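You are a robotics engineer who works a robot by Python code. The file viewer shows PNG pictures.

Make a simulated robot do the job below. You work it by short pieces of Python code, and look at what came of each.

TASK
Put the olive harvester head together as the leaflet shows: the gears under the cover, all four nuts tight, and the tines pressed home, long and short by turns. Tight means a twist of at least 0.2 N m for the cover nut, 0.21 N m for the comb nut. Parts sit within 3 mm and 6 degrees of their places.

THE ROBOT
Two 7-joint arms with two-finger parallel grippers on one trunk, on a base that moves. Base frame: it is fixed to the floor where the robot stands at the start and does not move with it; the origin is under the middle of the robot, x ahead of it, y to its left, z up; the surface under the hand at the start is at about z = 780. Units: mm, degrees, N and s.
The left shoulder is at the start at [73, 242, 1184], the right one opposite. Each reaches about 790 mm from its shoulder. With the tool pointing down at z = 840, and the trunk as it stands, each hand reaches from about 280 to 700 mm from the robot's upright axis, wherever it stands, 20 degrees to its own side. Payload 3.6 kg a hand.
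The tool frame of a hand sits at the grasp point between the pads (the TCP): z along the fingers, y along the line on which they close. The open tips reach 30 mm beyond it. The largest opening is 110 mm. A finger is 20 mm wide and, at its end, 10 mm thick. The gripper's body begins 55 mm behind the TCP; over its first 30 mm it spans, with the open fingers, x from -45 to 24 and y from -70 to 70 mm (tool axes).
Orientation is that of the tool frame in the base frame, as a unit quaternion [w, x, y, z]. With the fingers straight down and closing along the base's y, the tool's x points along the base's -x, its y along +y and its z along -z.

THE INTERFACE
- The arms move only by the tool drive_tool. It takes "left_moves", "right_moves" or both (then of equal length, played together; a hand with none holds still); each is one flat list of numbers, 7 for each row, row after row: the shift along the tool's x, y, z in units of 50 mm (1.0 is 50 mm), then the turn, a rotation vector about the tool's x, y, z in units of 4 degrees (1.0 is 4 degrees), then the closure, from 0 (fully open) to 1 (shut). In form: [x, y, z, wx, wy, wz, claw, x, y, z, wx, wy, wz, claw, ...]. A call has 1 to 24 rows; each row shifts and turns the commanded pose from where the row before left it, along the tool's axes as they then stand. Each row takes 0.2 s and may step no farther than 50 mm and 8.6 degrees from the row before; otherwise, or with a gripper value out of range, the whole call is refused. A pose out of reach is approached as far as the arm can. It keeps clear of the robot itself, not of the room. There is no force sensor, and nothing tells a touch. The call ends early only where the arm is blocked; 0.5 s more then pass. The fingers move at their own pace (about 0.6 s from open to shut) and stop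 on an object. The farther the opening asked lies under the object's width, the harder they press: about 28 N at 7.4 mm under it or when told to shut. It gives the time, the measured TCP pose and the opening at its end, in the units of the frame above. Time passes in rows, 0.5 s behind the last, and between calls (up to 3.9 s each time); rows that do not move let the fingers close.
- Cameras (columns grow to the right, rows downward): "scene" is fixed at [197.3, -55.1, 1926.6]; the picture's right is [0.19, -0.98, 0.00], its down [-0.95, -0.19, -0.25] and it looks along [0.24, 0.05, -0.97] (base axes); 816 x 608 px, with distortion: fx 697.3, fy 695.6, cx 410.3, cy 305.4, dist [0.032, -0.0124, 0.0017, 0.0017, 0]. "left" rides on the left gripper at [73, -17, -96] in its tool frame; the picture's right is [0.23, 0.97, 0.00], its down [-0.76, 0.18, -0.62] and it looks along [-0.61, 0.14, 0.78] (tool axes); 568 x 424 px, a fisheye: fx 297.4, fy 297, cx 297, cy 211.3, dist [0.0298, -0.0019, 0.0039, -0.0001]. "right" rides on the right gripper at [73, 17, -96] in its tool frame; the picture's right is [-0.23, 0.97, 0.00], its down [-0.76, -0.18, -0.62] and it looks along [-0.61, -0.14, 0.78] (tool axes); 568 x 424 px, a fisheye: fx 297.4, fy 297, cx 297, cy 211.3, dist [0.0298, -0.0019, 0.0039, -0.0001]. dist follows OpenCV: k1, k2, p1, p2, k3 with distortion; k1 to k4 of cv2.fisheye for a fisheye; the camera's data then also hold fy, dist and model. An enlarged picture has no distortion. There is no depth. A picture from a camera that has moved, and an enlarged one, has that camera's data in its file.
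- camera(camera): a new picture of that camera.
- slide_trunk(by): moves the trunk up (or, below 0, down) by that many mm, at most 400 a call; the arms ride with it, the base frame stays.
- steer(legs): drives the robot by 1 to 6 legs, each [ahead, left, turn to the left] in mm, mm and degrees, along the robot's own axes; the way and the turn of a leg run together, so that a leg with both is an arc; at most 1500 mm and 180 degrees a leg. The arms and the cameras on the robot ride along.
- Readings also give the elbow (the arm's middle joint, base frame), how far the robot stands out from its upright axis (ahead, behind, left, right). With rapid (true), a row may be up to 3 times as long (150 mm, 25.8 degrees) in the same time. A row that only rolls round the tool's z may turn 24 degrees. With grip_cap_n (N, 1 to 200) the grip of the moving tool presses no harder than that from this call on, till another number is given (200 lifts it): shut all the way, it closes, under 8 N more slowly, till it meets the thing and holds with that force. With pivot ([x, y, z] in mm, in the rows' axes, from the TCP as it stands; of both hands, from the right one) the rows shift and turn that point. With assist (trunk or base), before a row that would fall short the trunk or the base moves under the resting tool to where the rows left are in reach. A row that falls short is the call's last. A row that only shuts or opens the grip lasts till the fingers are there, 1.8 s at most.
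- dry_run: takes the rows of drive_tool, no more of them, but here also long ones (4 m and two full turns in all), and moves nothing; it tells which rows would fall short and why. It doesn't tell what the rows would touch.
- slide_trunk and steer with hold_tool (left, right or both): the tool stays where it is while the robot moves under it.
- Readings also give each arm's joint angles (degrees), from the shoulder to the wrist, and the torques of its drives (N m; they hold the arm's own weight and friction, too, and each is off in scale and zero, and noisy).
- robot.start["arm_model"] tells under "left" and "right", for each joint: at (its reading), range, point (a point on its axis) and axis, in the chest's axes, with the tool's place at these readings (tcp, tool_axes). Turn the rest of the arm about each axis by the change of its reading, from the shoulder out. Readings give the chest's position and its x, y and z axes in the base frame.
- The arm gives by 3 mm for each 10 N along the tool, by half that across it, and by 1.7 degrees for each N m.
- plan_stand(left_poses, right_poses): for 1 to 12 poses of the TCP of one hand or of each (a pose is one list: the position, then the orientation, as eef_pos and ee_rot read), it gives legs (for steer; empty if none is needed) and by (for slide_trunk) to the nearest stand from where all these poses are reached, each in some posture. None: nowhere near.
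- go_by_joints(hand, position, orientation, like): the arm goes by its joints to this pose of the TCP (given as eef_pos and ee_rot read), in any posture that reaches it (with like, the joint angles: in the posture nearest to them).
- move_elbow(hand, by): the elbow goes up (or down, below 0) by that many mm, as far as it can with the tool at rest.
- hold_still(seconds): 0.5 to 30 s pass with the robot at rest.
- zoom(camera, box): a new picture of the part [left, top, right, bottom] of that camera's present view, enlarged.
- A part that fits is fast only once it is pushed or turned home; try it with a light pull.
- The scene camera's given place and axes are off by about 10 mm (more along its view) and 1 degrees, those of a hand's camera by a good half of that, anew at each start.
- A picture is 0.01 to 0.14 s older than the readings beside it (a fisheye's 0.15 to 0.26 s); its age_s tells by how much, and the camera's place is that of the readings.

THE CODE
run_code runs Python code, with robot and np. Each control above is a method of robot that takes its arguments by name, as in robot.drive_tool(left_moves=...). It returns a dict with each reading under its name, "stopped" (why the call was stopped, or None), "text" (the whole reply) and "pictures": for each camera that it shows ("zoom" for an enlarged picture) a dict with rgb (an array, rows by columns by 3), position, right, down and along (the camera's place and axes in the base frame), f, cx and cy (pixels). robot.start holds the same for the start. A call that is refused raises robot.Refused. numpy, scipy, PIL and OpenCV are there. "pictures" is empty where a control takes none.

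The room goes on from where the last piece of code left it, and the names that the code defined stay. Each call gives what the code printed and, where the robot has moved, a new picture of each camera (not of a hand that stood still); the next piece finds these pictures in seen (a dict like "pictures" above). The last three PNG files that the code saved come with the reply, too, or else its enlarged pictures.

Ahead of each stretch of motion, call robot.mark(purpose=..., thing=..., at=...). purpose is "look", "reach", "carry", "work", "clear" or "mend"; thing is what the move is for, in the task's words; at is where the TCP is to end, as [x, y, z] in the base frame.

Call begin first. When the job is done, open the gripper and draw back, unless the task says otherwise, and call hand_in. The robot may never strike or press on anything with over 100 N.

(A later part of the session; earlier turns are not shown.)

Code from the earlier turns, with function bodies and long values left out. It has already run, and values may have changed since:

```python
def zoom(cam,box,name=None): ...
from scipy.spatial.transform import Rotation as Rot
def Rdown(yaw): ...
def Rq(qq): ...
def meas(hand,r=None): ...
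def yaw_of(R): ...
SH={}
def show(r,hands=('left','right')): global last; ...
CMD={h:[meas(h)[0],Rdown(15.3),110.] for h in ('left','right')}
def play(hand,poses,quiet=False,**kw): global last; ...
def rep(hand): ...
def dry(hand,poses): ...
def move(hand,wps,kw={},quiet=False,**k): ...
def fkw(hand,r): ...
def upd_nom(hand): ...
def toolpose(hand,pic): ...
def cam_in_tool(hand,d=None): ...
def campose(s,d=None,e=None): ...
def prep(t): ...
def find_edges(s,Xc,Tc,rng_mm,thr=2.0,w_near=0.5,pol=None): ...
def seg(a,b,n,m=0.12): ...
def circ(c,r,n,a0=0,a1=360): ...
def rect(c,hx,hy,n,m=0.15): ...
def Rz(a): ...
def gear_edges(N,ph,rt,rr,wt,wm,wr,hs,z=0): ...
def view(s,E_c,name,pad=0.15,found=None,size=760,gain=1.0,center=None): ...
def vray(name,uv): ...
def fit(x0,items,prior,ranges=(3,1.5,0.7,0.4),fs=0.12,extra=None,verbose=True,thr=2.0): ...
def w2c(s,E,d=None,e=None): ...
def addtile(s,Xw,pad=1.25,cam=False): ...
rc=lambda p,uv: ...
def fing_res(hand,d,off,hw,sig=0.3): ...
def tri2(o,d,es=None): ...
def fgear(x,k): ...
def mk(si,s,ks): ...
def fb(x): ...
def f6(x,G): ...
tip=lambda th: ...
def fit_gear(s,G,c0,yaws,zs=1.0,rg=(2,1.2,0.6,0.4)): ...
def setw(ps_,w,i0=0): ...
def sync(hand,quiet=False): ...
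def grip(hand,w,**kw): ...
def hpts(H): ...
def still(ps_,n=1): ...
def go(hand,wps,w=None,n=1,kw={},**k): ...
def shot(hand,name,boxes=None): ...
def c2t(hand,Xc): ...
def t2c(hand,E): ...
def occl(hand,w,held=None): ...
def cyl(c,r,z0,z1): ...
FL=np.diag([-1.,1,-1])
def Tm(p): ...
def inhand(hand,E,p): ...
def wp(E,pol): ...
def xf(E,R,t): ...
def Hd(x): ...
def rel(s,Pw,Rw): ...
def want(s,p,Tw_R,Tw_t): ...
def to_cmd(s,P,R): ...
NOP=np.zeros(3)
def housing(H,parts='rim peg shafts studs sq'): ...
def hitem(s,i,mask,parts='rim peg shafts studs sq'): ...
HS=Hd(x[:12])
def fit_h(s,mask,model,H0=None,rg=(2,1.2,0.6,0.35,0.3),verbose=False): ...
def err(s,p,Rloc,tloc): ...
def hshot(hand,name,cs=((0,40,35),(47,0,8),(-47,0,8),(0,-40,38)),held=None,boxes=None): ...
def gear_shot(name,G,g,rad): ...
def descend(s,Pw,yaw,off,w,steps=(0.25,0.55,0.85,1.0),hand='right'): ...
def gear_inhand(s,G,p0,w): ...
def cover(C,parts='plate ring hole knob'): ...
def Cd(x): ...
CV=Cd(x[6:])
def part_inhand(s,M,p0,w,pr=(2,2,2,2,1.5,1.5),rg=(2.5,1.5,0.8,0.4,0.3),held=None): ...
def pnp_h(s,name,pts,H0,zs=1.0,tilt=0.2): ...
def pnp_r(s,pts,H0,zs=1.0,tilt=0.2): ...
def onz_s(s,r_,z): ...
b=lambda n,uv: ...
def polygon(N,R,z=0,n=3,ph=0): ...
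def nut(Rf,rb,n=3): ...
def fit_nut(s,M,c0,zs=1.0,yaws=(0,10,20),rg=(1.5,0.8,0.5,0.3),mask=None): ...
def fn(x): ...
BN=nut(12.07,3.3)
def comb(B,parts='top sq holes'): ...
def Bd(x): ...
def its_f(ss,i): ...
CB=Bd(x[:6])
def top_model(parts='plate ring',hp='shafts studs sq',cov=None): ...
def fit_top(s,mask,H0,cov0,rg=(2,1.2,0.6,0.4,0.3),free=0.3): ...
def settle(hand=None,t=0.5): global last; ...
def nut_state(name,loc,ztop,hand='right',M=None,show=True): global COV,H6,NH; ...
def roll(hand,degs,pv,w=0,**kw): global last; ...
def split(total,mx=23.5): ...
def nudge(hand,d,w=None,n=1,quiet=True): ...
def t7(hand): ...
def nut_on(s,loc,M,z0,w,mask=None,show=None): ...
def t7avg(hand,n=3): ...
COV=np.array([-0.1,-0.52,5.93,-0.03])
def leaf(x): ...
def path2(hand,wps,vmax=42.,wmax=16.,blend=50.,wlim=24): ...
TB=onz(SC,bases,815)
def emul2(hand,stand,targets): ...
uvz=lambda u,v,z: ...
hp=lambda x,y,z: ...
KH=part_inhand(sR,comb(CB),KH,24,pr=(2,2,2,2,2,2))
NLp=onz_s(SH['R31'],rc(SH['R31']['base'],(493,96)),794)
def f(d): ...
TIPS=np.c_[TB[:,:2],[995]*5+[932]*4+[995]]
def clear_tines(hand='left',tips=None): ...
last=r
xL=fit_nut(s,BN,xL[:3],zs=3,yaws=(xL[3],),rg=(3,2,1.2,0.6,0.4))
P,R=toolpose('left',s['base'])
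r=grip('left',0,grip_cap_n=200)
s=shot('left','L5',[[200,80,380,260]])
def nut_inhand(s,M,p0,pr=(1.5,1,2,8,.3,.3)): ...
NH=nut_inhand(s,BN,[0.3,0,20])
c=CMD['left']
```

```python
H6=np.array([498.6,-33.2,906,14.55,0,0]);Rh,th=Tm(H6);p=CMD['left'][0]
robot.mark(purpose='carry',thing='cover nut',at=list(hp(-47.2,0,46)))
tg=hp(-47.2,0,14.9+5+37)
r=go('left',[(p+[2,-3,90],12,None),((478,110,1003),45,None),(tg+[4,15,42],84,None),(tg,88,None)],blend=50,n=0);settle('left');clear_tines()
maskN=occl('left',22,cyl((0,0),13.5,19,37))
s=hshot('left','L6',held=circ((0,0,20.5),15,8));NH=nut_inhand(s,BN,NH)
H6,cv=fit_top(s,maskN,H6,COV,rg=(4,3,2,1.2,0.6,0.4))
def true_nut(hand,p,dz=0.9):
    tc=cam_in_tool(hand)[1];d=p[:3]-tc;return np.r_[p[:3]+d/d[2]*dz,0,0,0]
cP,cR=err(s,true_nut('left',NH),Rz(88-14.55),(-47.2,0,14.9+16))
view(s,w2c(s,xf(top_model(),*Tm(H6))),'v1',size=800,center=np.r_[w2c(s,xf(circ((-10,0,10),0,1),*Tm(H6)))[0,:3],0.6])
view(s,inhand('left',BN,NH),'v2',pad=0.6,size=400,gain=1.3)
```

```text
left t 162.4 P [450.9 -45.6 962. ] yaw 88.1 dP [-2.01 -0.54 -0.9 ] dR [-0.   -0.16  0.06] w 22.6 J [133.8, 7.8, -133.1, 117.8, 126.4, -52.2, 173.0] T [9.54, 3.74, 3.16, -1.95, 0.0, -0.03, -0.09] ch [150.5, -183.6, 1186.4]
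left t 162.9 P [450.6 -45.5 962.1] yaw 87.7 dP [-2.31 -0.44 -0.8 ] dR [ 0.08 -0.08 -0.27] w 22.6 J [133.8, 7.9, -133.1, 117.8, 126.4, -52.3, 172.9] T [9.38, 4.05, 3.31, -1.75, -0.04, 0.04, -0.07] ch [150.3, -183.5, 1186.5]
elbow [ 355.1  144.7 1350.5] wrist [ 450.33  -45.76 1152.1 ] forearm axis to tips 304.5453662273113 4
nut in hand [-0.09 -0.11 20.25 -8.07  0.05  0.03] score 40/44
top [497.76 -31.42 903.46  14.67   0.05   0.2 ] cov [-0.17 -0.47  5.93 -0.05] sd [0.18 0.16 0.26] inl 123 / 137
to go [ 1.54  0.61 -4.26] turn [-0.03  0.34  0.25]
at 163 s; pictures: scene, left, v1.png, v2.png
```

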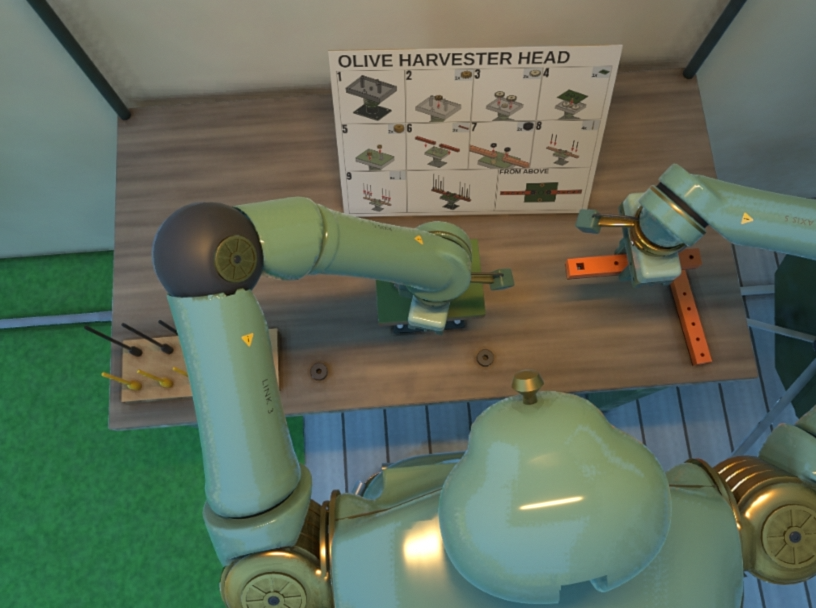

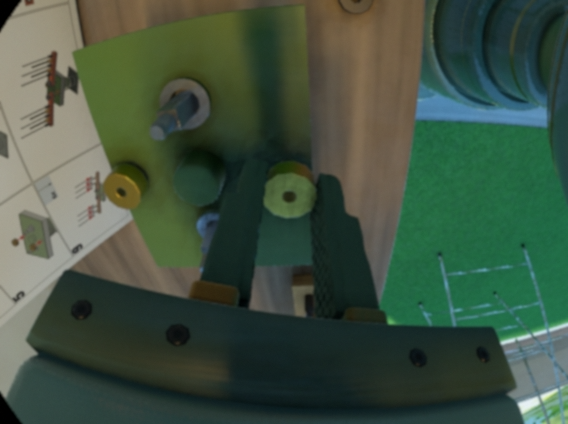

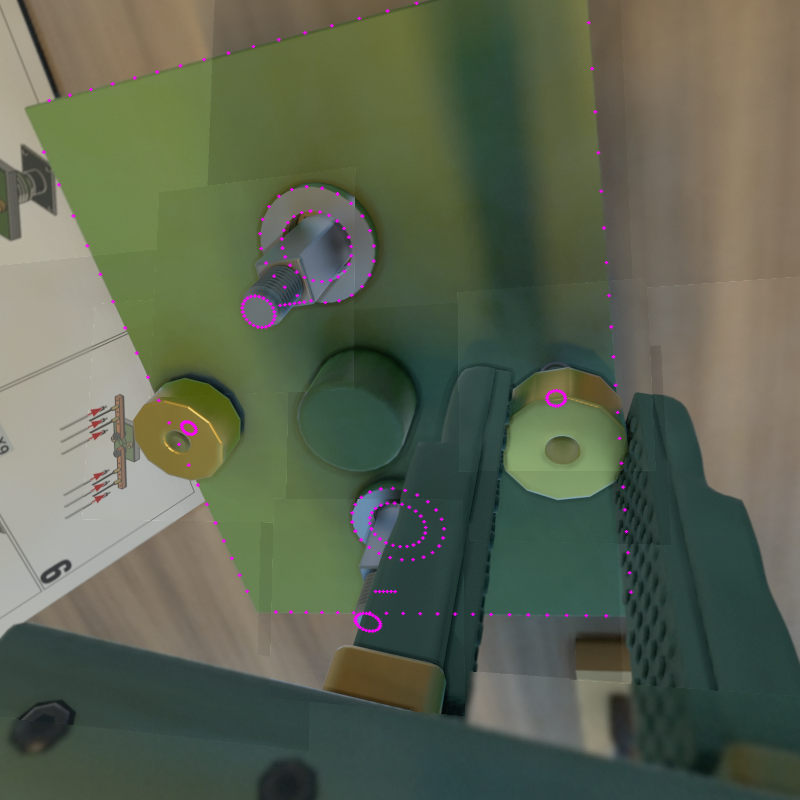

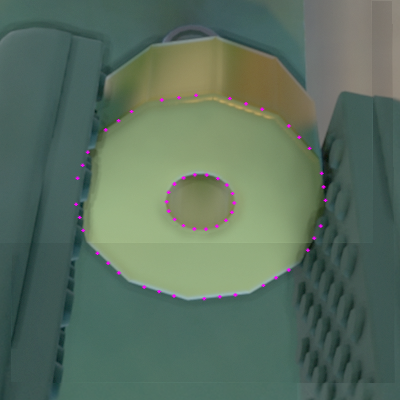

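```python
def nut_meas(hand,name,loc,ztop,M,yaw,top=None,rg=(2,1.2,0.6,0.4)):
    global H6,NH
    s=hshot(hand,name,held=circ((0,0,20.5),16,8));NH=nut_inhand(s,M,NH)
    H6,cv=(top or fit_top)(s,maskN,H6,COV,rg=rg)
    return (s,)+err(s,true_nut(hand,NH),Rz(yaw-H6[3]),(loc[0],loc[1],ztop))
cR=Rot.from_euler('z',-6,degrees=True)*cR
r=play('left',[(cP+[0,0,dz],cR,0) for dz in (2.5,1.3)]);settle()
s,cP,cR2=nut_meas('left','L7',(-47.2,0),30.9,BN,82)
d=cP-CMD['left'][0]
if np.hypot(*d[:2])<2.5:
    r=play('left',[(cP+[0,0,dz],cR,0) for dz in (0.8,-1,-3,-5.5,-8)]);settle('left')
    s,cP,cR2=nut_meas('left','L8',(-47.2,0),25.0,BN,82)
view(s,inhand('left',BN,NH),'v2',pad=0.6,size=400,gain=1.3)
```

```text
left t 163.5 P [453.7 -43.3 959.6] yaw 82.3 dP [-0.76  1.15 -0.34] dR [ 0.   -0.18  0.04] w 22.6 J [132.2, 8.8, -132.3, 117.0, 125.9, -53.9, 167.8] T [9.77, 3.6, 3.53, -1.69, -0.09, 0.12, -0.02] ch [150.2, -183.8, 1186.5]
nut in hand [-0.01 -0.14 20.16 21.27  0.07 -0.  ] score 40/44
top [497.67 -31.4  905.53  14.71  -0.01   0.07] cov [-0.21 -0.39  5.94 -0.07] sd [0.18 0.17 0.26] inl 107 / 121
to go [-0.76 -1.01 -1.28] turn [-0.05 -0.11 -0.43]
left t 165.2 P [452.2 -44.5 952.3] yaw 82.3 dP [-1.5   0.96  1.64] dR [-0.09 -0.26  0.04] w 22.6 J [131.4, 8.0, -132.9, 116.9, 124.4, -52.9, 168.5] T [8.82, 1.06, 2.5, -1.45, 0.11, 0.27, -0.06] ch [150.1, -183.3, 1186.6]
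left t 165.7 P [452.2 -44.5 952.3] yaw 82.3 dP [-1.5   0.96  1.64] dR [ 0.09 -0.11  0.04] w 22.5 J [131.4, 8.0, -132.9, 116.9, 124.5, -53.0, 168.5] T [8.96, 1.77, 3.44, -1.25, 0.1, 0.41, -0.01] ch [150.2, -183.5, 1186.5]
nut in hand [-0.23 -0.05 20.28 -8.8  -0.01  0.03] score 40/44
top [496.95 -31.54 903.78  14.75  -0.02   0.1 ] cov [-0.2  -0.43  5.93 -0.06] sd [0.19 0.17 0.25] inl 113 / 123
to go [-0.03 -0.11  0.03] turn [-0.07 -0.02 -0.4 ]
at 166 s; pictures: scene, left, v2.png
```

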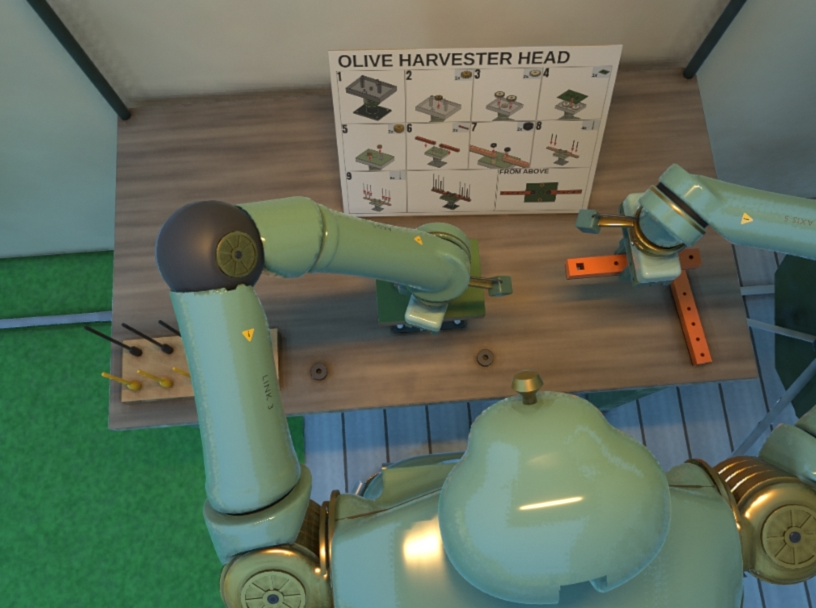

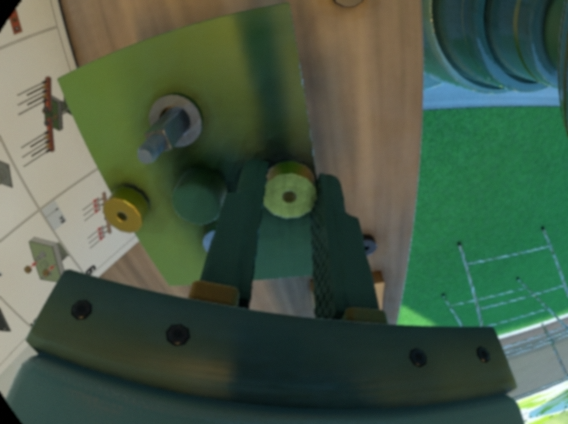

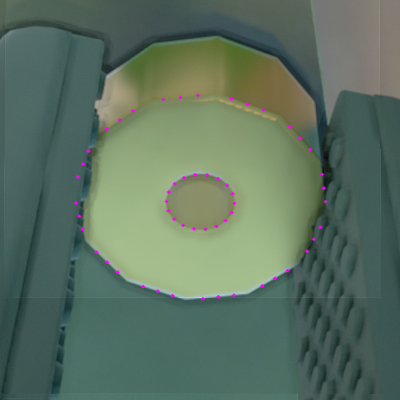

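```python
def wind_back(hand,deg,dz,wopen,pv):
    """open, shift by dz (up), turn back, shut - one call"""
    global last
    cl=1-wopen/110;rows=[0,0,-dz/50,0,0,0,cl]
    for d in split(-deg): rows+=[0,0,0,0,0,d/4,cl]
    rows+=[0,0,0,0,0,0,cl]+[0,0,0,0,0,0,1.0]
    rows=[float(v) for v in rows];pv=[float(pv[0]),float(pv[1]),0.0]
    t=robot.dry_run(**{hand+'_moves':rows})['text']
    if 'every' not in t: raise RuntimeError(t)
    r=robot.drive_tool(**{hand+'_moves':rows},pivot=pv);last=r
    P,R,_=CMD[hand];R2=R*Rot.from_rotvec([0,0,np.radians(-deg)]);CMD[hand]=[P+R.apply([0,0,-dz])+R.apply(pv)-R2.apply(pv),R2,0]
    if r['stopped']: print('STOPPED',r['stopped'])
    rep(hand)
robot.mark(purpose='work',thing='cover nut',at=list(CMD['left'][0]))
PV=(-0.6,0);x0=nut_on(SH['L8'],(-47.2,0),BN,25,22)
r=roll('left',split(315),PV);TURN=315
nudge('left',[0,0,0],w=31)
wind_back('left',315,1.0,31,PV)
s=hshot('left','L9',held=circ((0,0,20.5),16,8));NH=nut_inhand(s,BN,NH);H6,cv=fit_top(s,maskN,H6,COV);x=nut_on(s,(-47.2,0),BN,24.2,22,show='v2')
```

```text
L8 score 32/43 z 25.18 yaw mod 30 28.2 in hand 20.6
left t 169.1 P [453.  -44.3 951.8] yaw 127.5 dP [-1.15  1.04  1.14] dR [-0.01 -0.34  0.28] w 22.5 J [89.9, 24.3, -89.4, 117.0, 117.6, -110.7, -119.2] T [8.23, -0.45, 4.01, 1.51, 0.24, 0.31, -0.13] ch [150.1, -183.6, 1186.6]
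left t 174.1 P [453.4 -45.3 951.5] yaw 82.3 dP [-0.31  0.16 -0.16] dR [0.02 0.14 0.04] w 22.3 J [131.2, 7.7, -133.1, 116.5, 125.1, -52.7, 167.8] T [9.13, 1.98, 2.63, -0.98, 0.06, 0.11, -0.05] ch [148.7, -183.3, 1189.2]
nut in hand [-1.32 -0.07 20.32  3.8  -0.05  0.02] score 38/43
top [497.88 -32.49 905.75  14.67  -0.1    0.2 ] cov [-0.18 -0.45  5.94 -0.06] sd [0.19 0.17 0.25] inl 113 / 120
L9 score 32/43 z 24.25 yaw mod 30 11.7 in hand 4.0
at 174 s; pictures: scene, v2.png
```

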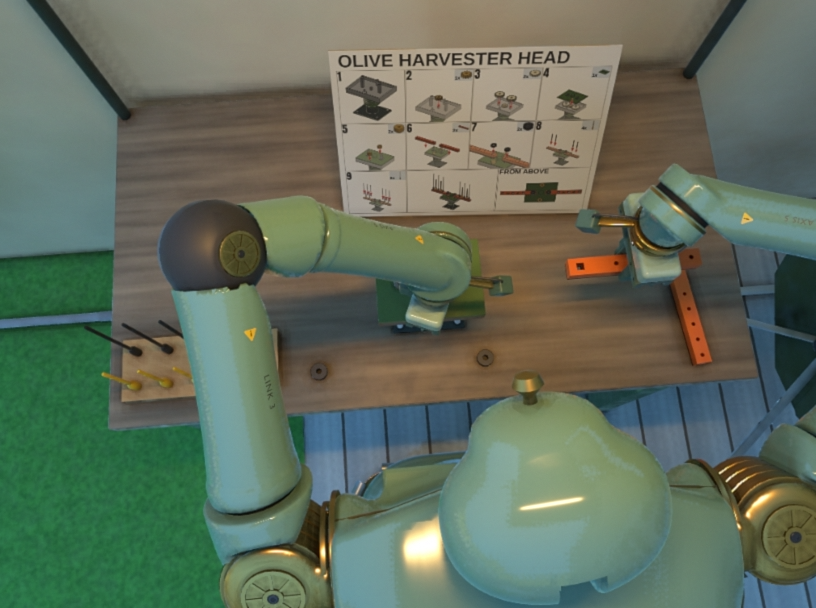

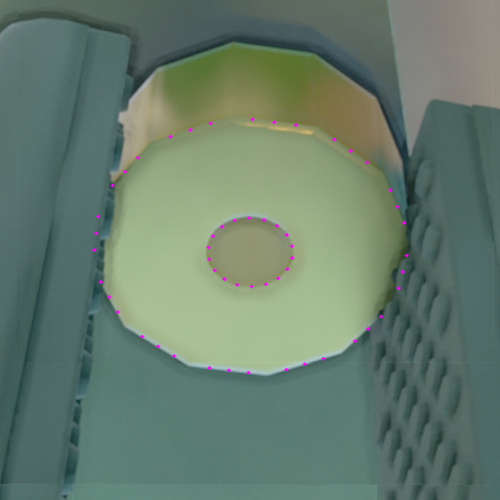

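```python
PV=(-1.3,0);base=-0.07
for k in range(3):
    r=roll('left',split(315),PV);TURN+=315
    if abs(t7('left')-base)>0.2: print('load!');break
    nudge('left',[0,0,0],w=31);wind_back('left',315,-0.9,31,PV)
else:
    s=hshot('left','L10',held=circ((0,0,20.5),16,8));NH=nut_inhand(s,BN,NH);H6,cv=fit_top(s,maskN,H6,COV);x=nut_on(s,(-47.2,0),BN,21.7,22,show='v2')
    r=roll('left',split(180),PV);TURN+=180
    for k in range(5):
        if abs(t7('left')-base)>0.31: break
        r=roll('left',[12,10],PV);TURN+=22
print(TURN,t7('left'))
```

```text
left t 177.5 P [453.4 -44.4 950.6] yaw 127.3 dP [-1.27  0.81 -1.06] dR [ 0.14 -0.04  0.03] w 22.5 J [88.9, 23.8, -88.8, 116.3, 117.9, -112.0, -119.1] T [10.18, -0.42, 5.11, 1.22, 0.04, -0.24, -0.08] ch [150.4, -183.3, 1188.8]
left t 182.2 P [453.2 -46.8 949.8] yaw 82.5 dP [-0.5  -1.34 -0.96] dR [-0.22  0.08  0.21] w 22.3 J [131.7, 8.1, -132.8, 117.0, 125.1, -52.8, 168.2] T [8.8, 2.63, 3.17, -0.7, 0.1, 0.0, -0.14] ch [152.1, -182.4, 1184.4]
left t 185.6 P [453.5 -46.2 949.5] yaw 127.0 dP [-1.16 -0.99 -1.26] dR [ 0.3  -0.24 -0.23] w 21.9 J [90.1, 23.9, -89.1, 116.8, 118.3, -111.6, -118.9] T [9.87, 0.09, 4.5, 1.47, -0.05, -0.27, -0.11] ch [152.0, -182.5, 1184.5]
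left t 190.3 P [451.1 -45.8 950.3] yaw 82.3 dP [-2.6  -0.34  0.44] dR [ 0.17 -0.03  0.04] w 22.0 J [131.9, 8.0, -132.7, 117.1, 124.9, -53.1, 168.5] T [9.5, 3.57, 3.28, -2.74, -0.13, -0.02, -0.09] ch [152.1, -183.5, 1183.9]
left t 193.9 P [453.1 -46.3 948.3] yaw 127.0 dP [-1.56 -1.09 -1.56] dR [ 0.3  -0.24 -0.23] w 21.5 J [89.6, 23.9, -88.1, 117.1, 118.9, -113.0, -118.1] T [10.39, -1.04, 4.89, 1.24, 0.21, -0.18, -0.08] ch [152.7, -182.8, 1181.6]
left t 198.7 P [453.  -45.2 947.2] yaw 82.6 dP [-0.69  0.26 -1.76] dR [ 0.08 -0.27  0.37] w 21.6 J [131.5, 8.0, -132.7, 117.2, 124.1, -52.9, 169.2] T [8.42, 2.58, 2.85, -0.43, 0.07, 0.05, -0.11] ch [150.9, -183.5, 1183.7]
nut in hand [-1.19 -0.09 20.43  9.43 -0.   -0.  ] score 38/41
top [498.47 -31.26 905.8   14.65  -0.03   0.01] cov [-0.17 -0.41  5.97 -0.05] sd [0.19 0.18 0.25] inl 108 / 116
L10 score 31/42 z 21.63 yaw mod 30 16.4 in hand 8.5
left t 200.9 P [453.2 -43.5 949.3] yaw -97.4 dP [-0.84 -0.62  0.34] dR [ 0.08 -0.27  0.37] w 21.6 J [106.6, 22.2, -106.6, 117.2, 116.8, -89.0, 7.3] T [10.17, -0.59, 4.99, 0.22, 0.17, -0.11, -0.27] ch [151.0, -183.4, 1183.7]
left t 201.6 P [453.7 -43.6 949.2] yaw -119.3 dP [-0.81 -0.56  0.24] dR [ 0.07 -0.03  0.42] w 21.6 J [103.8, 22.9, -103.7, 117.0, 116.9, -92.6, -13.5] T [9.38, -0.32, 4.95, 1.06, 0.25, -0.1, -0.27] ch [150.9, -183.4, 1183.7]
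left t 202.5 P [453.2 -43.6 948.4] yaw -141.5 dP [-1.69 -0.23 -0.56] dR [ 0.17 -0.16  0.28] w 21.6 J [100.5, 23.5, -99.9, 117.1, 117.1, -97.5, -33.2] T [9.76, -1.08, 4.86, 0.49, 0.18, -0.27, -0.23] ch [151.6, -183.3, 1183.0]
left t 203.2 P [453.5 -44.1 948.4] yaw -163.2 dP [-1.61 -0.29 -0.55] dR [0.06 0.01 0.54] w 21.6 J [97.9, 23.7, -97.2, 116.8, 117.6, -101.1, -53.8] T [9.82, -0.41, 4.95, 1.81, 0.09, -0.14, -0.39] ch [151.5, -183.2, 1183.1]
1506 -0.39
at 203 s; pictures: scene, left, v2.png
```

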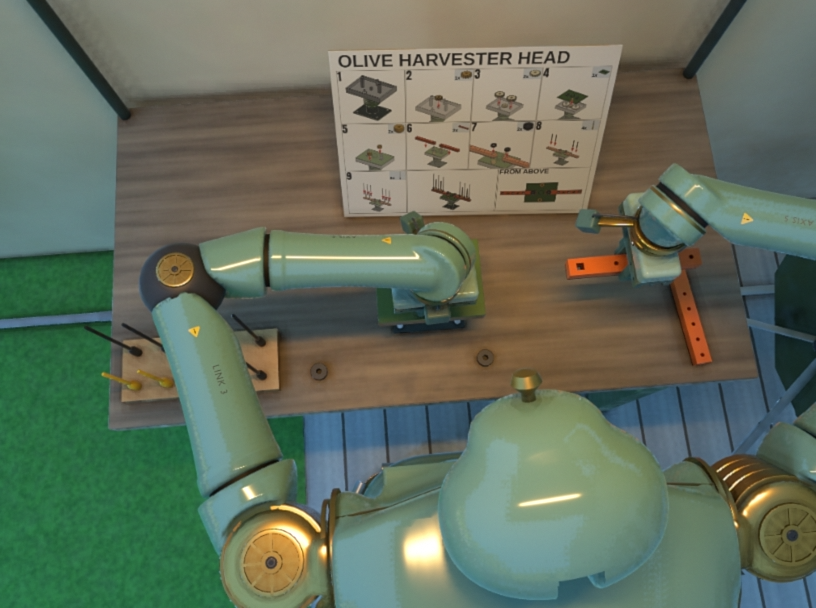

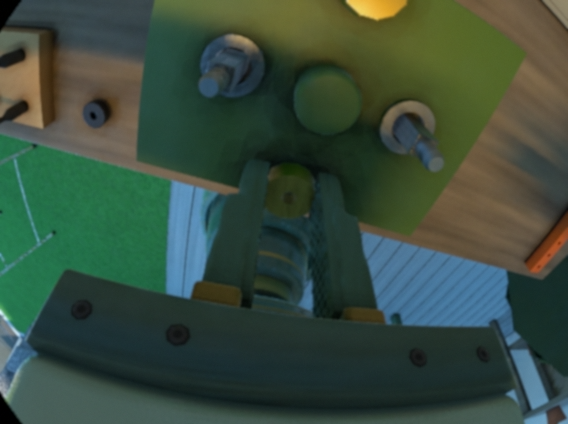

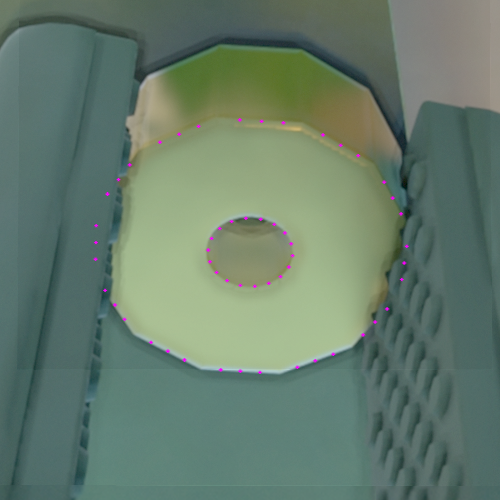

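```python
r=roll('left',[10,9],PV);TURN+=19;t7avg('left',2)
s=hshot('left','L11',held=circ((0,0,20.5),16,8));NH=nut_inhand(s,BN,NH);H6,cv=fit_top(s,maskN,H6,COV);x=nut_on(s,(-47.2,0),BN,21.2,22,show='v2')
```

```text
left t 204.0 P [454.6 -45.9 948.2] yaw 177.8 dP [-0.56 -1.67 -0.75] dR [ 0.34 -0.01  0.57] w 21.6 J [95.6, 23.8, -94.8, 116.9, 117.6, -104.3, -71.3] T [9.59, -0.47, 5.11, 1.45, 0.13, -0.27, -0.35] ch [151.5, -183.3, 1183.1]
T7 [-0.35, -0.24] mean -0.29 w 21.6
nut in hand [-1.39 -0.01 20.83  8.74  0.01  0.06] score 33/41
top [495.7  -32.75 904.95  14.63  -0.     0.25] cov [-0.1  -0.4   5.76 -0.07] sd [0.09 0.06 0.11] inl 180 / 193
L11 score 30/41 z 20.71 yaw mod 30 22.3 in hand 9.4
at 204 s; pictures: scene, left, v2.png
```

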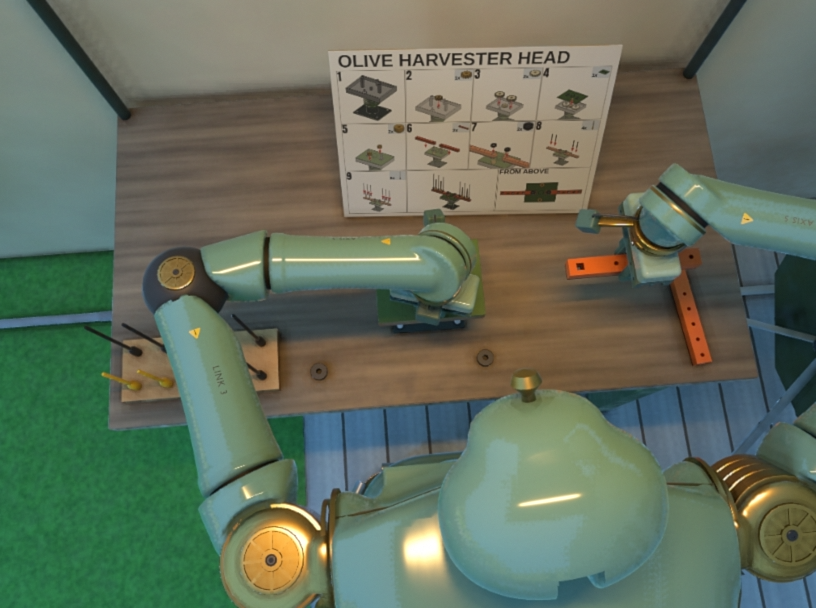

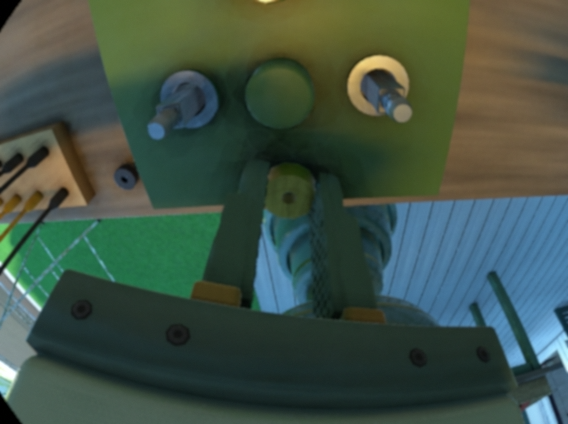

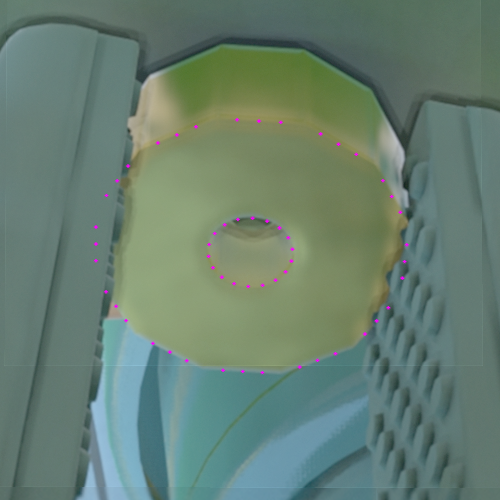

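```python
r=roll('left',[15,15],PV);TURN+=30;t7avg('left',2)
s=hshot('left','L12',held=circ((0,0,20.5),16,8));NH=nut_inhand(s,BN,NH);H6,cv=fit_top(s,maskN,H6,COV);x=nut_on(s,(-47.2,0),BN,21.2,22,show='v2')
```

```text
left t 205.2 P [454.3 -46.3 948.2] yaw 148.1 dP [-0.66 -1.43 -0.76] dR [ 0.17 -0.16  0.81] w 21.3 J [91.8, 24.1, -90.9, 117.1, 117.9, -109.0, -99.1] T [10.26, -0.93, 4.6, 1.75, 0.06, -0.3, -0.41] ch [151.5, -183.2, 1183.1]
T7 [-0.41, -0.23] mean -0.32 w 21.3
nut in hand [-1.12 -0.04 20.74  9.23 -0.03  0.04] score 36/41
top [497.64 -32.76 905.91  14.65  -0.07   0.04] cov [-0.08 -0.44  5.7  -0.14] sd [0.07 0.08 0.11] inl 185 / 195
L12 score 30/42 z 20.72 yaw mod 30 22.6 in hand 9.6
at 206 s; pictures: scene, left, v2.png
```

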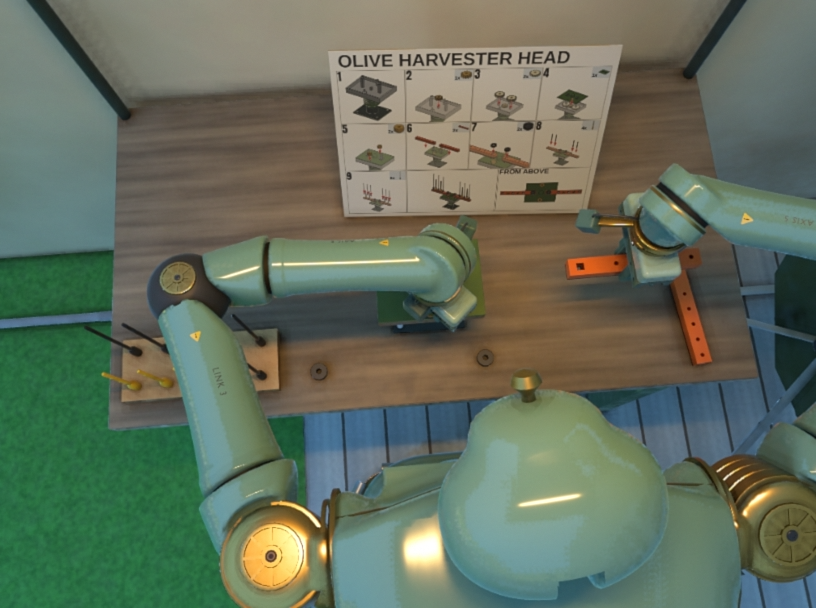

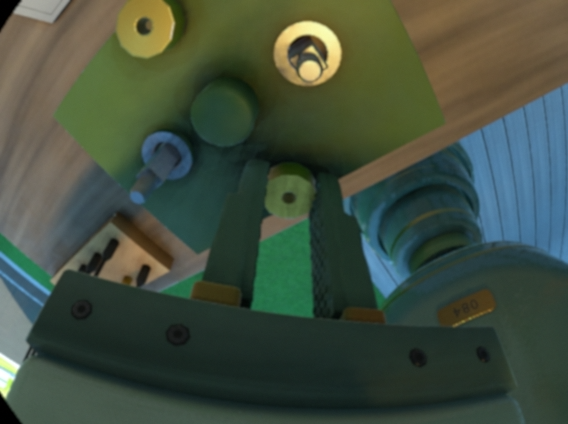

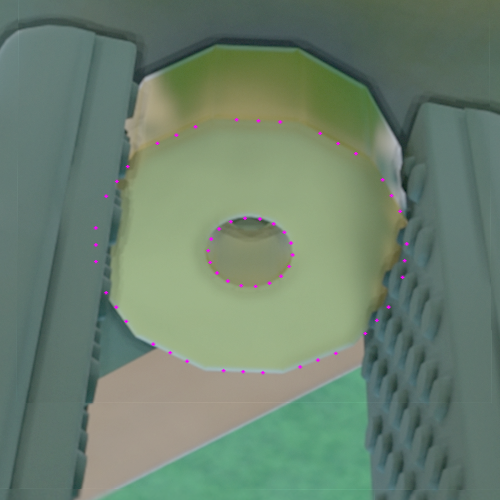

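```python
robot.mark(purpose='clear',thing='cover nut',at=list(uvz(385,110,1110)))
c=CMD['left'];p=c[0]
ps0=[(p,c[1],32)]*2+[(p+[0,0,dz],c[1],32) for dz in (7,22)]
r=play('left',ps0,quiet=True)
ps1=path2('left',[(p+[0,0,70],-195),(uvz(410,-50,1085),-75),(uvz(385,110,1115),55)],blend=50,wmax=21)
ps1=[(a,b,32 if i<2 else 46) for i,(a,b,_) in enumerate(ps1)];t=dry('left',ps1);print(t,len(ps1))
if 'every' in t:
    r=play('left',ps1,rapid=True)
    H6=np.array([498.6,-33.2,906,14.55,0,0]);Rh,th=Tm(H6)
    def want_w(p,Rw,tw):
        R,t=Tm(p);Rt=Rw@(FL@R).T;return tw-Rt@t,Rot.from_matrix(Rt)
    P,Rr=want_w(KH,Rh@Rz(-90),hp(0,-40,43.4+22+6));print(P,yaw_of(Rr))
    robot.mark(purpose='carry',thing='comb',at=list(P-[0,0,40]))
    r=go('right',[(P+[8,-30,14],Rr,None),(P,Rr,None)],n=0,vmax=38);settle('right')
    sL=shot('left','L13')
    def combmask(hand,K):
        R,t=Tm(K);Rt=FL@R
        def held(P):
            Q=(P-t)@Rt;return (Q[...,0]>-17)&(Q[...,0]<168)&(np.abs(Q[...,1])<13)&(Q[...,2]<1)&(Q[...,2]>-23)
        return occl(hand,24,held)
    s=hshot('right','R56');KH=part_inhand(s,comb(CB),KH,24,pr=(2,2,2,2,2,2))
    H6,cv=fit_top(s,combmask('right',KH),H6,COV,rg=(4,3,2,1.2,0.6,0.4));cP,cR=err(s,KH,Rz(-90),(0,-40,43.4+22))
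    view(s,np.vstack([w2c(s,xf(top_model(),*Tm(H6))),inhand('right',comb(CB,'sq'),KH)]),'v1',size=900,center=np.r_[t2c('right',circ((55,0,30),0,1))[0,:3],0.65])
```

```text
every row is in reach 15
left t 210.7 P [ 341.4  205.9 1114.7] yaw 55.1 dP [-2.01  0.   -0.3 ] dR [-0.15  0.05  0.13] w 45.8 J [150.2, 75.3, -120.0, 130.4, 153.8, -120.8, 134.4] T [5.29, -11.11, 3.84, -1.81, -0.06, -0.01, -0.11] ch [150.4, -183.1, 1186.7]
[ 524.87 -133.64  993.41] -74.27241501062586
right t 212.7 P [ 525.9 -132.4  995.5] yaw -74.2 dP [1.03 1.24 2.09] dR [0.05 0.06 0.12] w 23.5 J [108.1, 21.8, -100.4, 107.3, -112.7, 96.9, -35.8] T [15.15, -0.37, 9.24, -0.25, 0.19, -0.08, 0.13] ch [150.6, -183.2, 1186.7]
right t 213.2 P [ 525.8 -132.4  995.5] yaw -74.2 dP [0.93 1.24 2.09] dR [0.05 0.06 0.12] w 23.5 J [108.1, 21.8, -100.4, 107.4, -112.7, 96.9, -35.9] T [15.67, -0.07, 9.19, -0.58, 0.11, 0.03, 0.16] ch [150.6, -183.1, 1186.7]
n [120] med [0.02]
in hand [63.78  0.69 16.02 -0.76  0.21 -0.01] [0.05 0.06 0.25 0.05 0.84 0.16]
top [499.45 -32.9  905.11  14.51  -0.07   0.18] cov [-0.05 -0.51  5.92 -0.04] sd [0.18 0.17 0.37] inl 48 / 54
to go [ 0.36 -0.11 -7.26] turn [-0.12  0.17 -0.69]
at 213 s; pictures: scene, right, left, v1.png
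```

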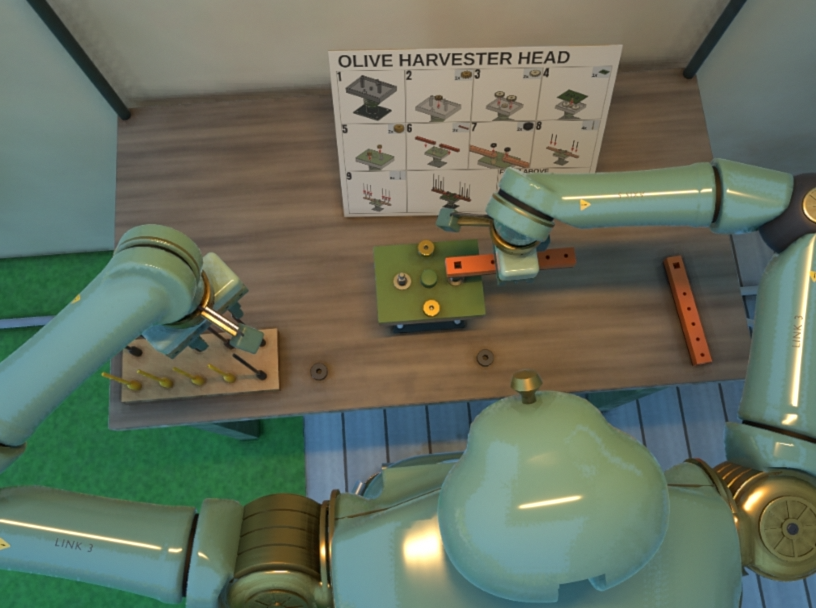

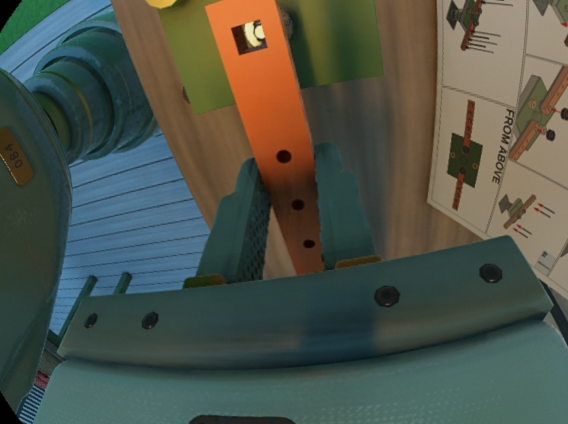

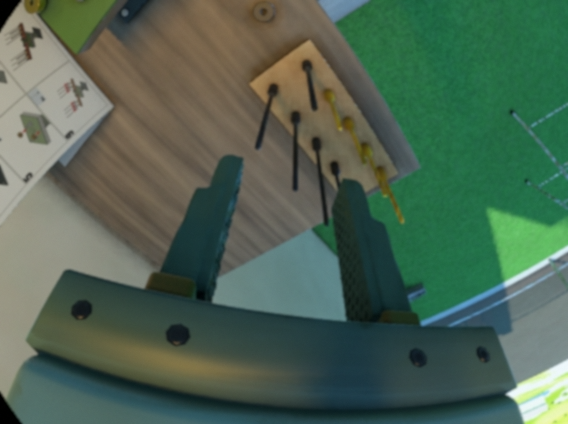

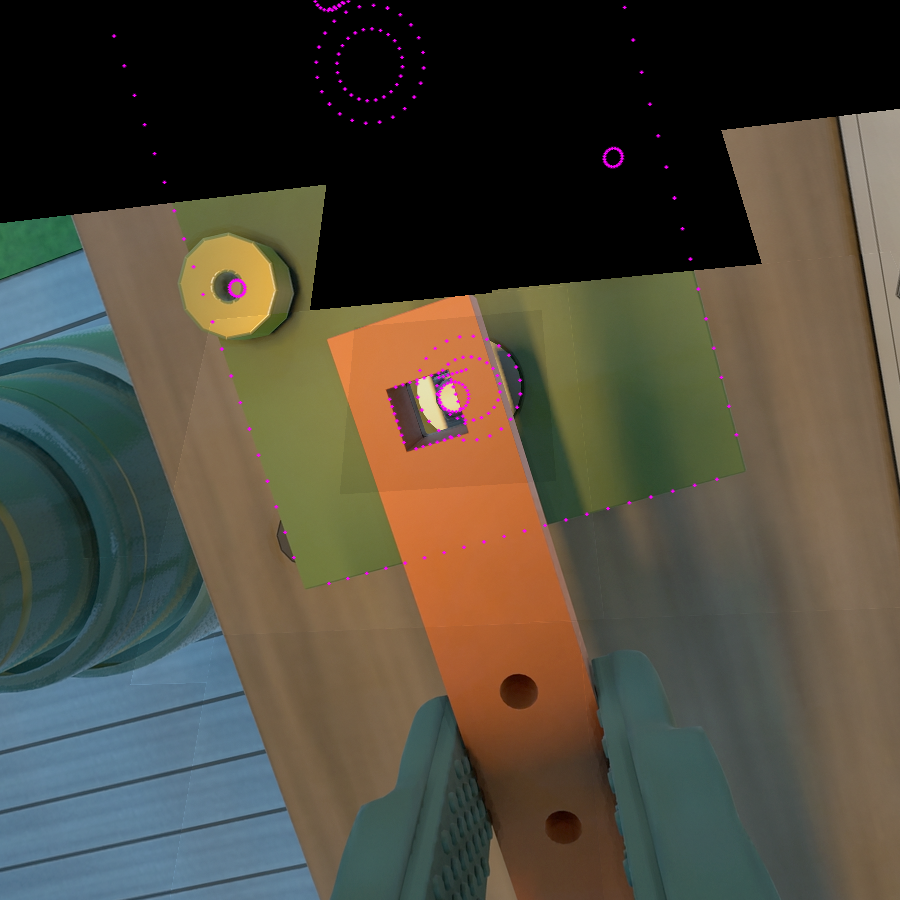

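```python
def comb_meas(name,sg,ztop,show=True,rg=(2,1.2,0.6,0.4)):
    global H6,KH
    s=hshot('right',name,held=circ((63,0,16),14,8));KH=part_inhand(s,comb(CB),KH*[1,1,1,1,0,1],24,pr=(2,2,2,2,0.3,2),rg=(1.5,0.8,0.4,0.3))
    cm=combmask('right',KH);Ms=np.vstack([xf(cover(CV,'plate ring'),Rz(COV[3]),COV[:3])])
    x,sd,obs=fit(H6,[(s,lambda x:w2c(s,xf(Ms,*Tm(x))),cm)],[2,2,2,1,.2,.2],ranges=rg,verbose=False);H6=x;s['H']=x;print('cover',x,sd[:3],len(obs[0][0]))
    out=err(s,KH,Rz(90*sg),(0,40*sg,ztop))
    if show: view(s,np.vstack([w2c(s,xf(housing(HS,'shafts'),*Tm(H6))),inhand('right',comb(CB,'sq'),KH)]),'v1',size=500,center=np.r_[inhand('right',circ((0,0,0),0,1),KH)[0,:3],0.14])
    return (s,)+out
r=play('right',[(cP+[0,0,dz],cR,0) for dz in (3.5,0.5,-4,-9,-12)]);settle('right')
s,cP,cR=comb_meas('R57',-1,29.7+22)
```

```text
right t 214.4 P [ 524.4 -133.4  974.2] yaw -75.2 dP [-0.83  0.35  0.05] dR [ 0.26 -0.18 -0.24] w 23.5 J [105.9, 21.8, -101.6, 107.4, -114.5, 95.1, -33.8] T [15.47, -0.15, 9.39, -0.35, 0.09, -0.1, 0.05] ch [150.6, -183.1, 1186.7]
right t 214.9 P [ 524.5 -133.4  974.4] yaw -75.2 dP [-0.73  0.35  0.25] dR [ 0.26 -0.18 -0.24] w 23.5 J [105.9, 21.8, -101.6, 107.4, -114.5, 95.1, -33.8] T [15.77, -0.86, 8.62, -0.26, 0.17, -0.01, 0.09] ch [150.6, -183.1, 1186.7]
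n [120] med [0.03]
in hand [63.78  0.68 16.04 -0.75  0.02 -0.02] [0.05 0.06 0.24 0.05 0.29 0.16]
cover [498.44 -32.26 905.95  14.45  -0.07   0.22] [0.12 0.09 0.24] 31
to go [ 0.12  1.05 -0.97] turn [-0.11  0.01  0.25]
at 215 s; pictures: scene, right, v1.png
```

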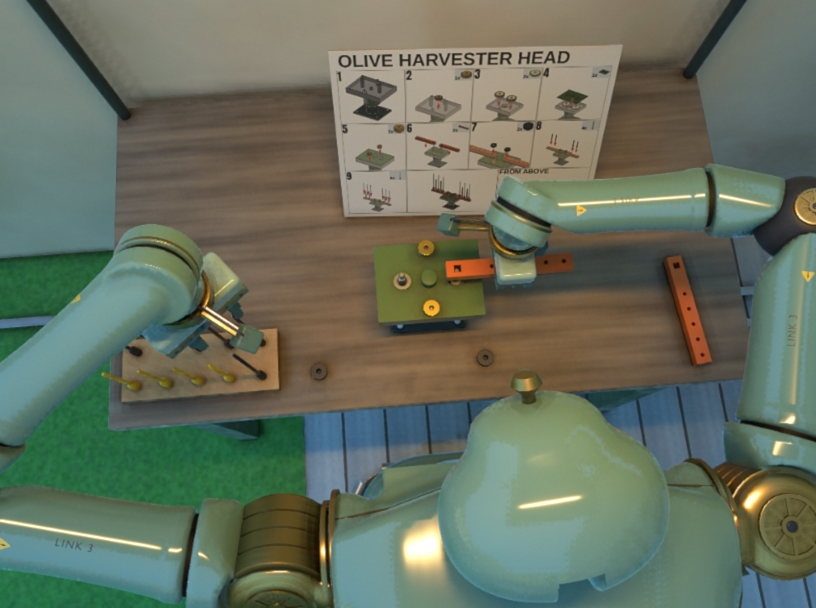

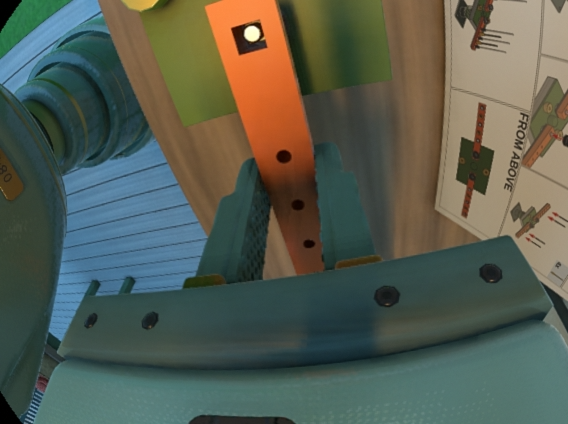

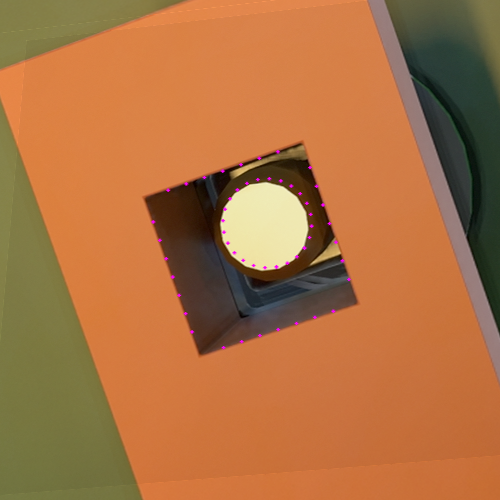

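```python
def shaft_fix(s,sg):
    f=lambda x:w2c(s,xf(wp(circ((x[0],sg*40+x[1],43.4),3.04,32),NOP),*Tm(s['H'])))
    x,sd,obs=fit([0,0],[(s,f)],[0.5,0.5],ranges=(0.7,0.4,0.25),verbose=False);d=Tm(s['H'])[0]@np.r_[x,0];print('shaft tip off by',d,len(obs[0][0]));return d
cP=cP+shaft_fix(s,-1);cR=CMD['right'][1]
r=play('right',[(cP+[0,0,dz],cR,0) for dz in (0.8,0,-1.5,-3.2)]);settle('right')
s,cP,cR2=comb_meas('R58',-1,29.7+22);dfix=shaft_fix(s,-1);cP=cP+dfix
if cP[2]-CMD['right'][0][2]>1.8:
    r=play('right',[(cP+[0,0,-dz],cR,0) for dz in (6,11,16,19,20.5)]);settle('right')
    s,cP,cR2=comb_meas('R59',-1,10.2+22)
```

```text
shaft tip off by [-0.21 -0.22  0.  ] 32
right t 216.0 P [ 523.5 -131.9  969.6] yaw -75.2 dP [-1.64  1.02 -0.39] dR [ 0.1  -0.2  -0.24] w 23.5 J [105.4, 21.5, -101.9, 107.2, -114.9, 94.8, -33.5] T [16.12, -1.67, 8.99, -0.46, 0.21, -0.19, 0.11] ch [150.7, -183.0, 1186.7]
right t 216.5 P [ 523.5 -131.9  969.8] yaw -75.2 dP [-1.64  1.02 -0.19] dR [ 0.1  -0.2  -0.24] w 23.5 J [105.5, 21.5, -101.9, 107.2, -114.9, 94.8, -33.5] T [16.03, -1.54, 9.19, -0.12, 0.13, -0.14, 0.11] ch [150.6, -183.2, 1186.7]
n [120] med [0.03]
in hand [63.79  0.67 16.03 -0.74  0.03 -0.02] [0.05 0.06 0.24 0.05 0.29 0.16]
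cover [500.02 -32.07 905.07  14.48  -0.06   0.22] [0.12 0.09 0.23] 31
to go [0.76 0.02 3.48] turn [0.01 0.06 0.24]
shaft tip off by [-0.24 -0.2   0.  ] 32
right t 217.8 P [ 524.7 -133.7  953.9] yaw -75.0 dP [-0.96 -0.59  0.93] dR [ 0.49 -0.07 -0.08] w 23.5 J [103.6, 21.5, -102.8, 106.8, -116.2, 93.0, -33.0] T [14.1, -0.62, 8.2, -0.21, -0.27, -0.26, 0.25] ch [150.1, -183.5, 1186.8]
right t 218.3 P [ 524.7 -133.8  953.8] yaw -75.0 dP [-0.96 -0.69  0.83] dR [ 0.49 -0.07 -0.08] w 23.5 J [103.5, 21.5, -102.7, 106.9, -116.2, 93.0, -33.0] T [14.92, -0.76, 7.83, -0.78, -0.11, -0.17, 0.24] ch [150.2, -183.4, 1186.8]
n [118] med [0.02]
in hand [63.79  0.65 16.02 -0.73  0.03 -0.01] [0.05 0.06 0.24 0.05 0.29 0.16]
cover [500.71 -33.15 906.38  14.43  -0.08   0.22] [0.15 0.09 0.22] 30
to go [-0.24  0.05  0.13] turn [-0.4  -0.11  0.03]
at 218 s; pictures: scene, right, v1.png
```

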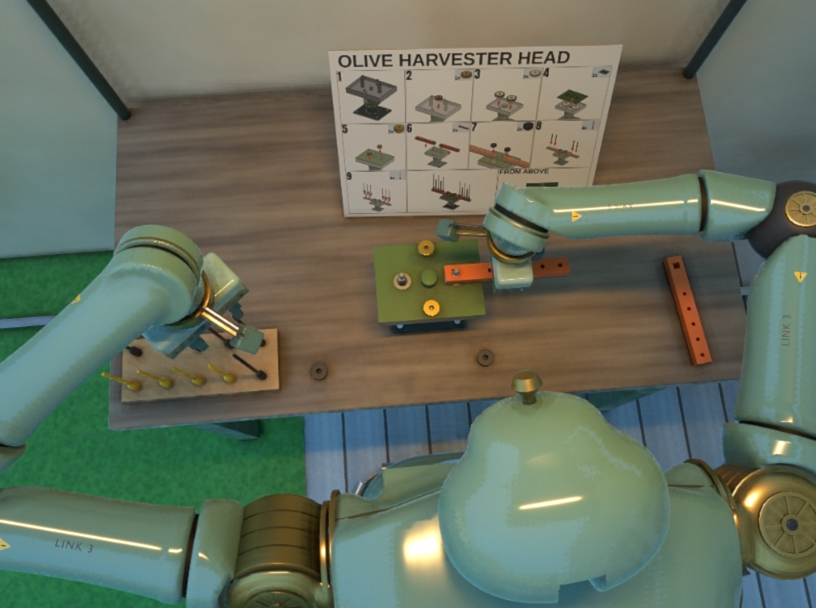

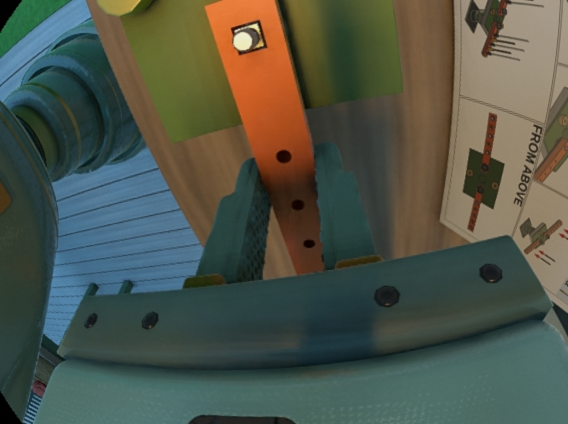

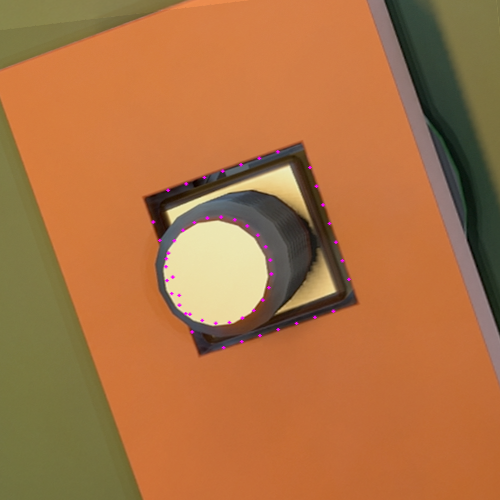

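```python
K1=np.array([629.1,-433.5,800.8,-159.9,0,0])
robot.mark(purpose='clear',thing='comb',at=list(CMD['right'][0]+[0,0,45]))
c=CMD['right'];p=c[0]+[0,0,0.8]
r=play('right',[(p,c[1],44)]*2+[(p+[0,0,dz],c[1],44) for dz in (7,22)],quiet=True)
g1_=K1[:3]+Rz(K1[3])@[62,0,0]
robot.mark(purpose='reach',thing='comb',at=list(g1_+[0,0,16]))
ps1=path2('right',[(p+[0,0,55],-80),((560,-330,990),-130),(g1_+[0,8,110],-158),(g1_+[0,0,45],-159.9)],blend=50,wmax=8)
t=dry('right',ps1);print(t,len(ps1))
if 'every' in t:
    r=play('right',ps1);settle('right');s=shot('right','R60')
    x,sd,obs=fit(K1,[(s,lambda x:w2c(s,xf(comb(CB),*Tm(x))),occl('right',44))],[3,3,3,2,.2,.2],ranges=(3,2,1.2,0.6,0.4));print(x);K1=x
    P,R=toolpose('right',s['base']);print(R.T@(x[:3]-P))
    view(s,w2c(s,xf(comb(CB),*Tm(x))),'v1',size=700,center=np.r_[w2c(s,xf(circ((50,0,0),0,1),*Tm(x)))[0,:3],0.6])
    zoom('scene',[365,225,600,345],'h5')
```

```text
every row is in reach 14
right t 223.3 P [ 569.2 -454.7  846.2] yaw -159.9 dP [-1.68  0.11  0.4 ] dR [0.   0.   0.05] w 43.7 J [88.1, 74.9, -106.6, 115.8, -127.5, 79.8, 16.8] T [8.83, 0.31, 7.97, 1.88, 0.07, -0.09, 0.22] ch [150.4, -183.3, 1186.8]
right t 223.8 P [ 569.2 -454.4  846.3] yaw -159.9 dP [-1.68  0.41  0.5 ] dR [0.   0.   0.05] w 43.7 J [88.1, 74.9, -106.6, 115.8, -127.6, 79.7, 16.8] T [10.01, 0.79, 8.06, 1.47, 0.15, -0.01, 0.16] ch [150.4, -183.3, 1186.7]
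n [170] med [0.03]
[ 631.24 -432.33  801.77 -159.98    0.     -0.05]
[63.73  0.47 45.7 ]
at 224 s; pictures: scene, right, v1.png, h5.png
```

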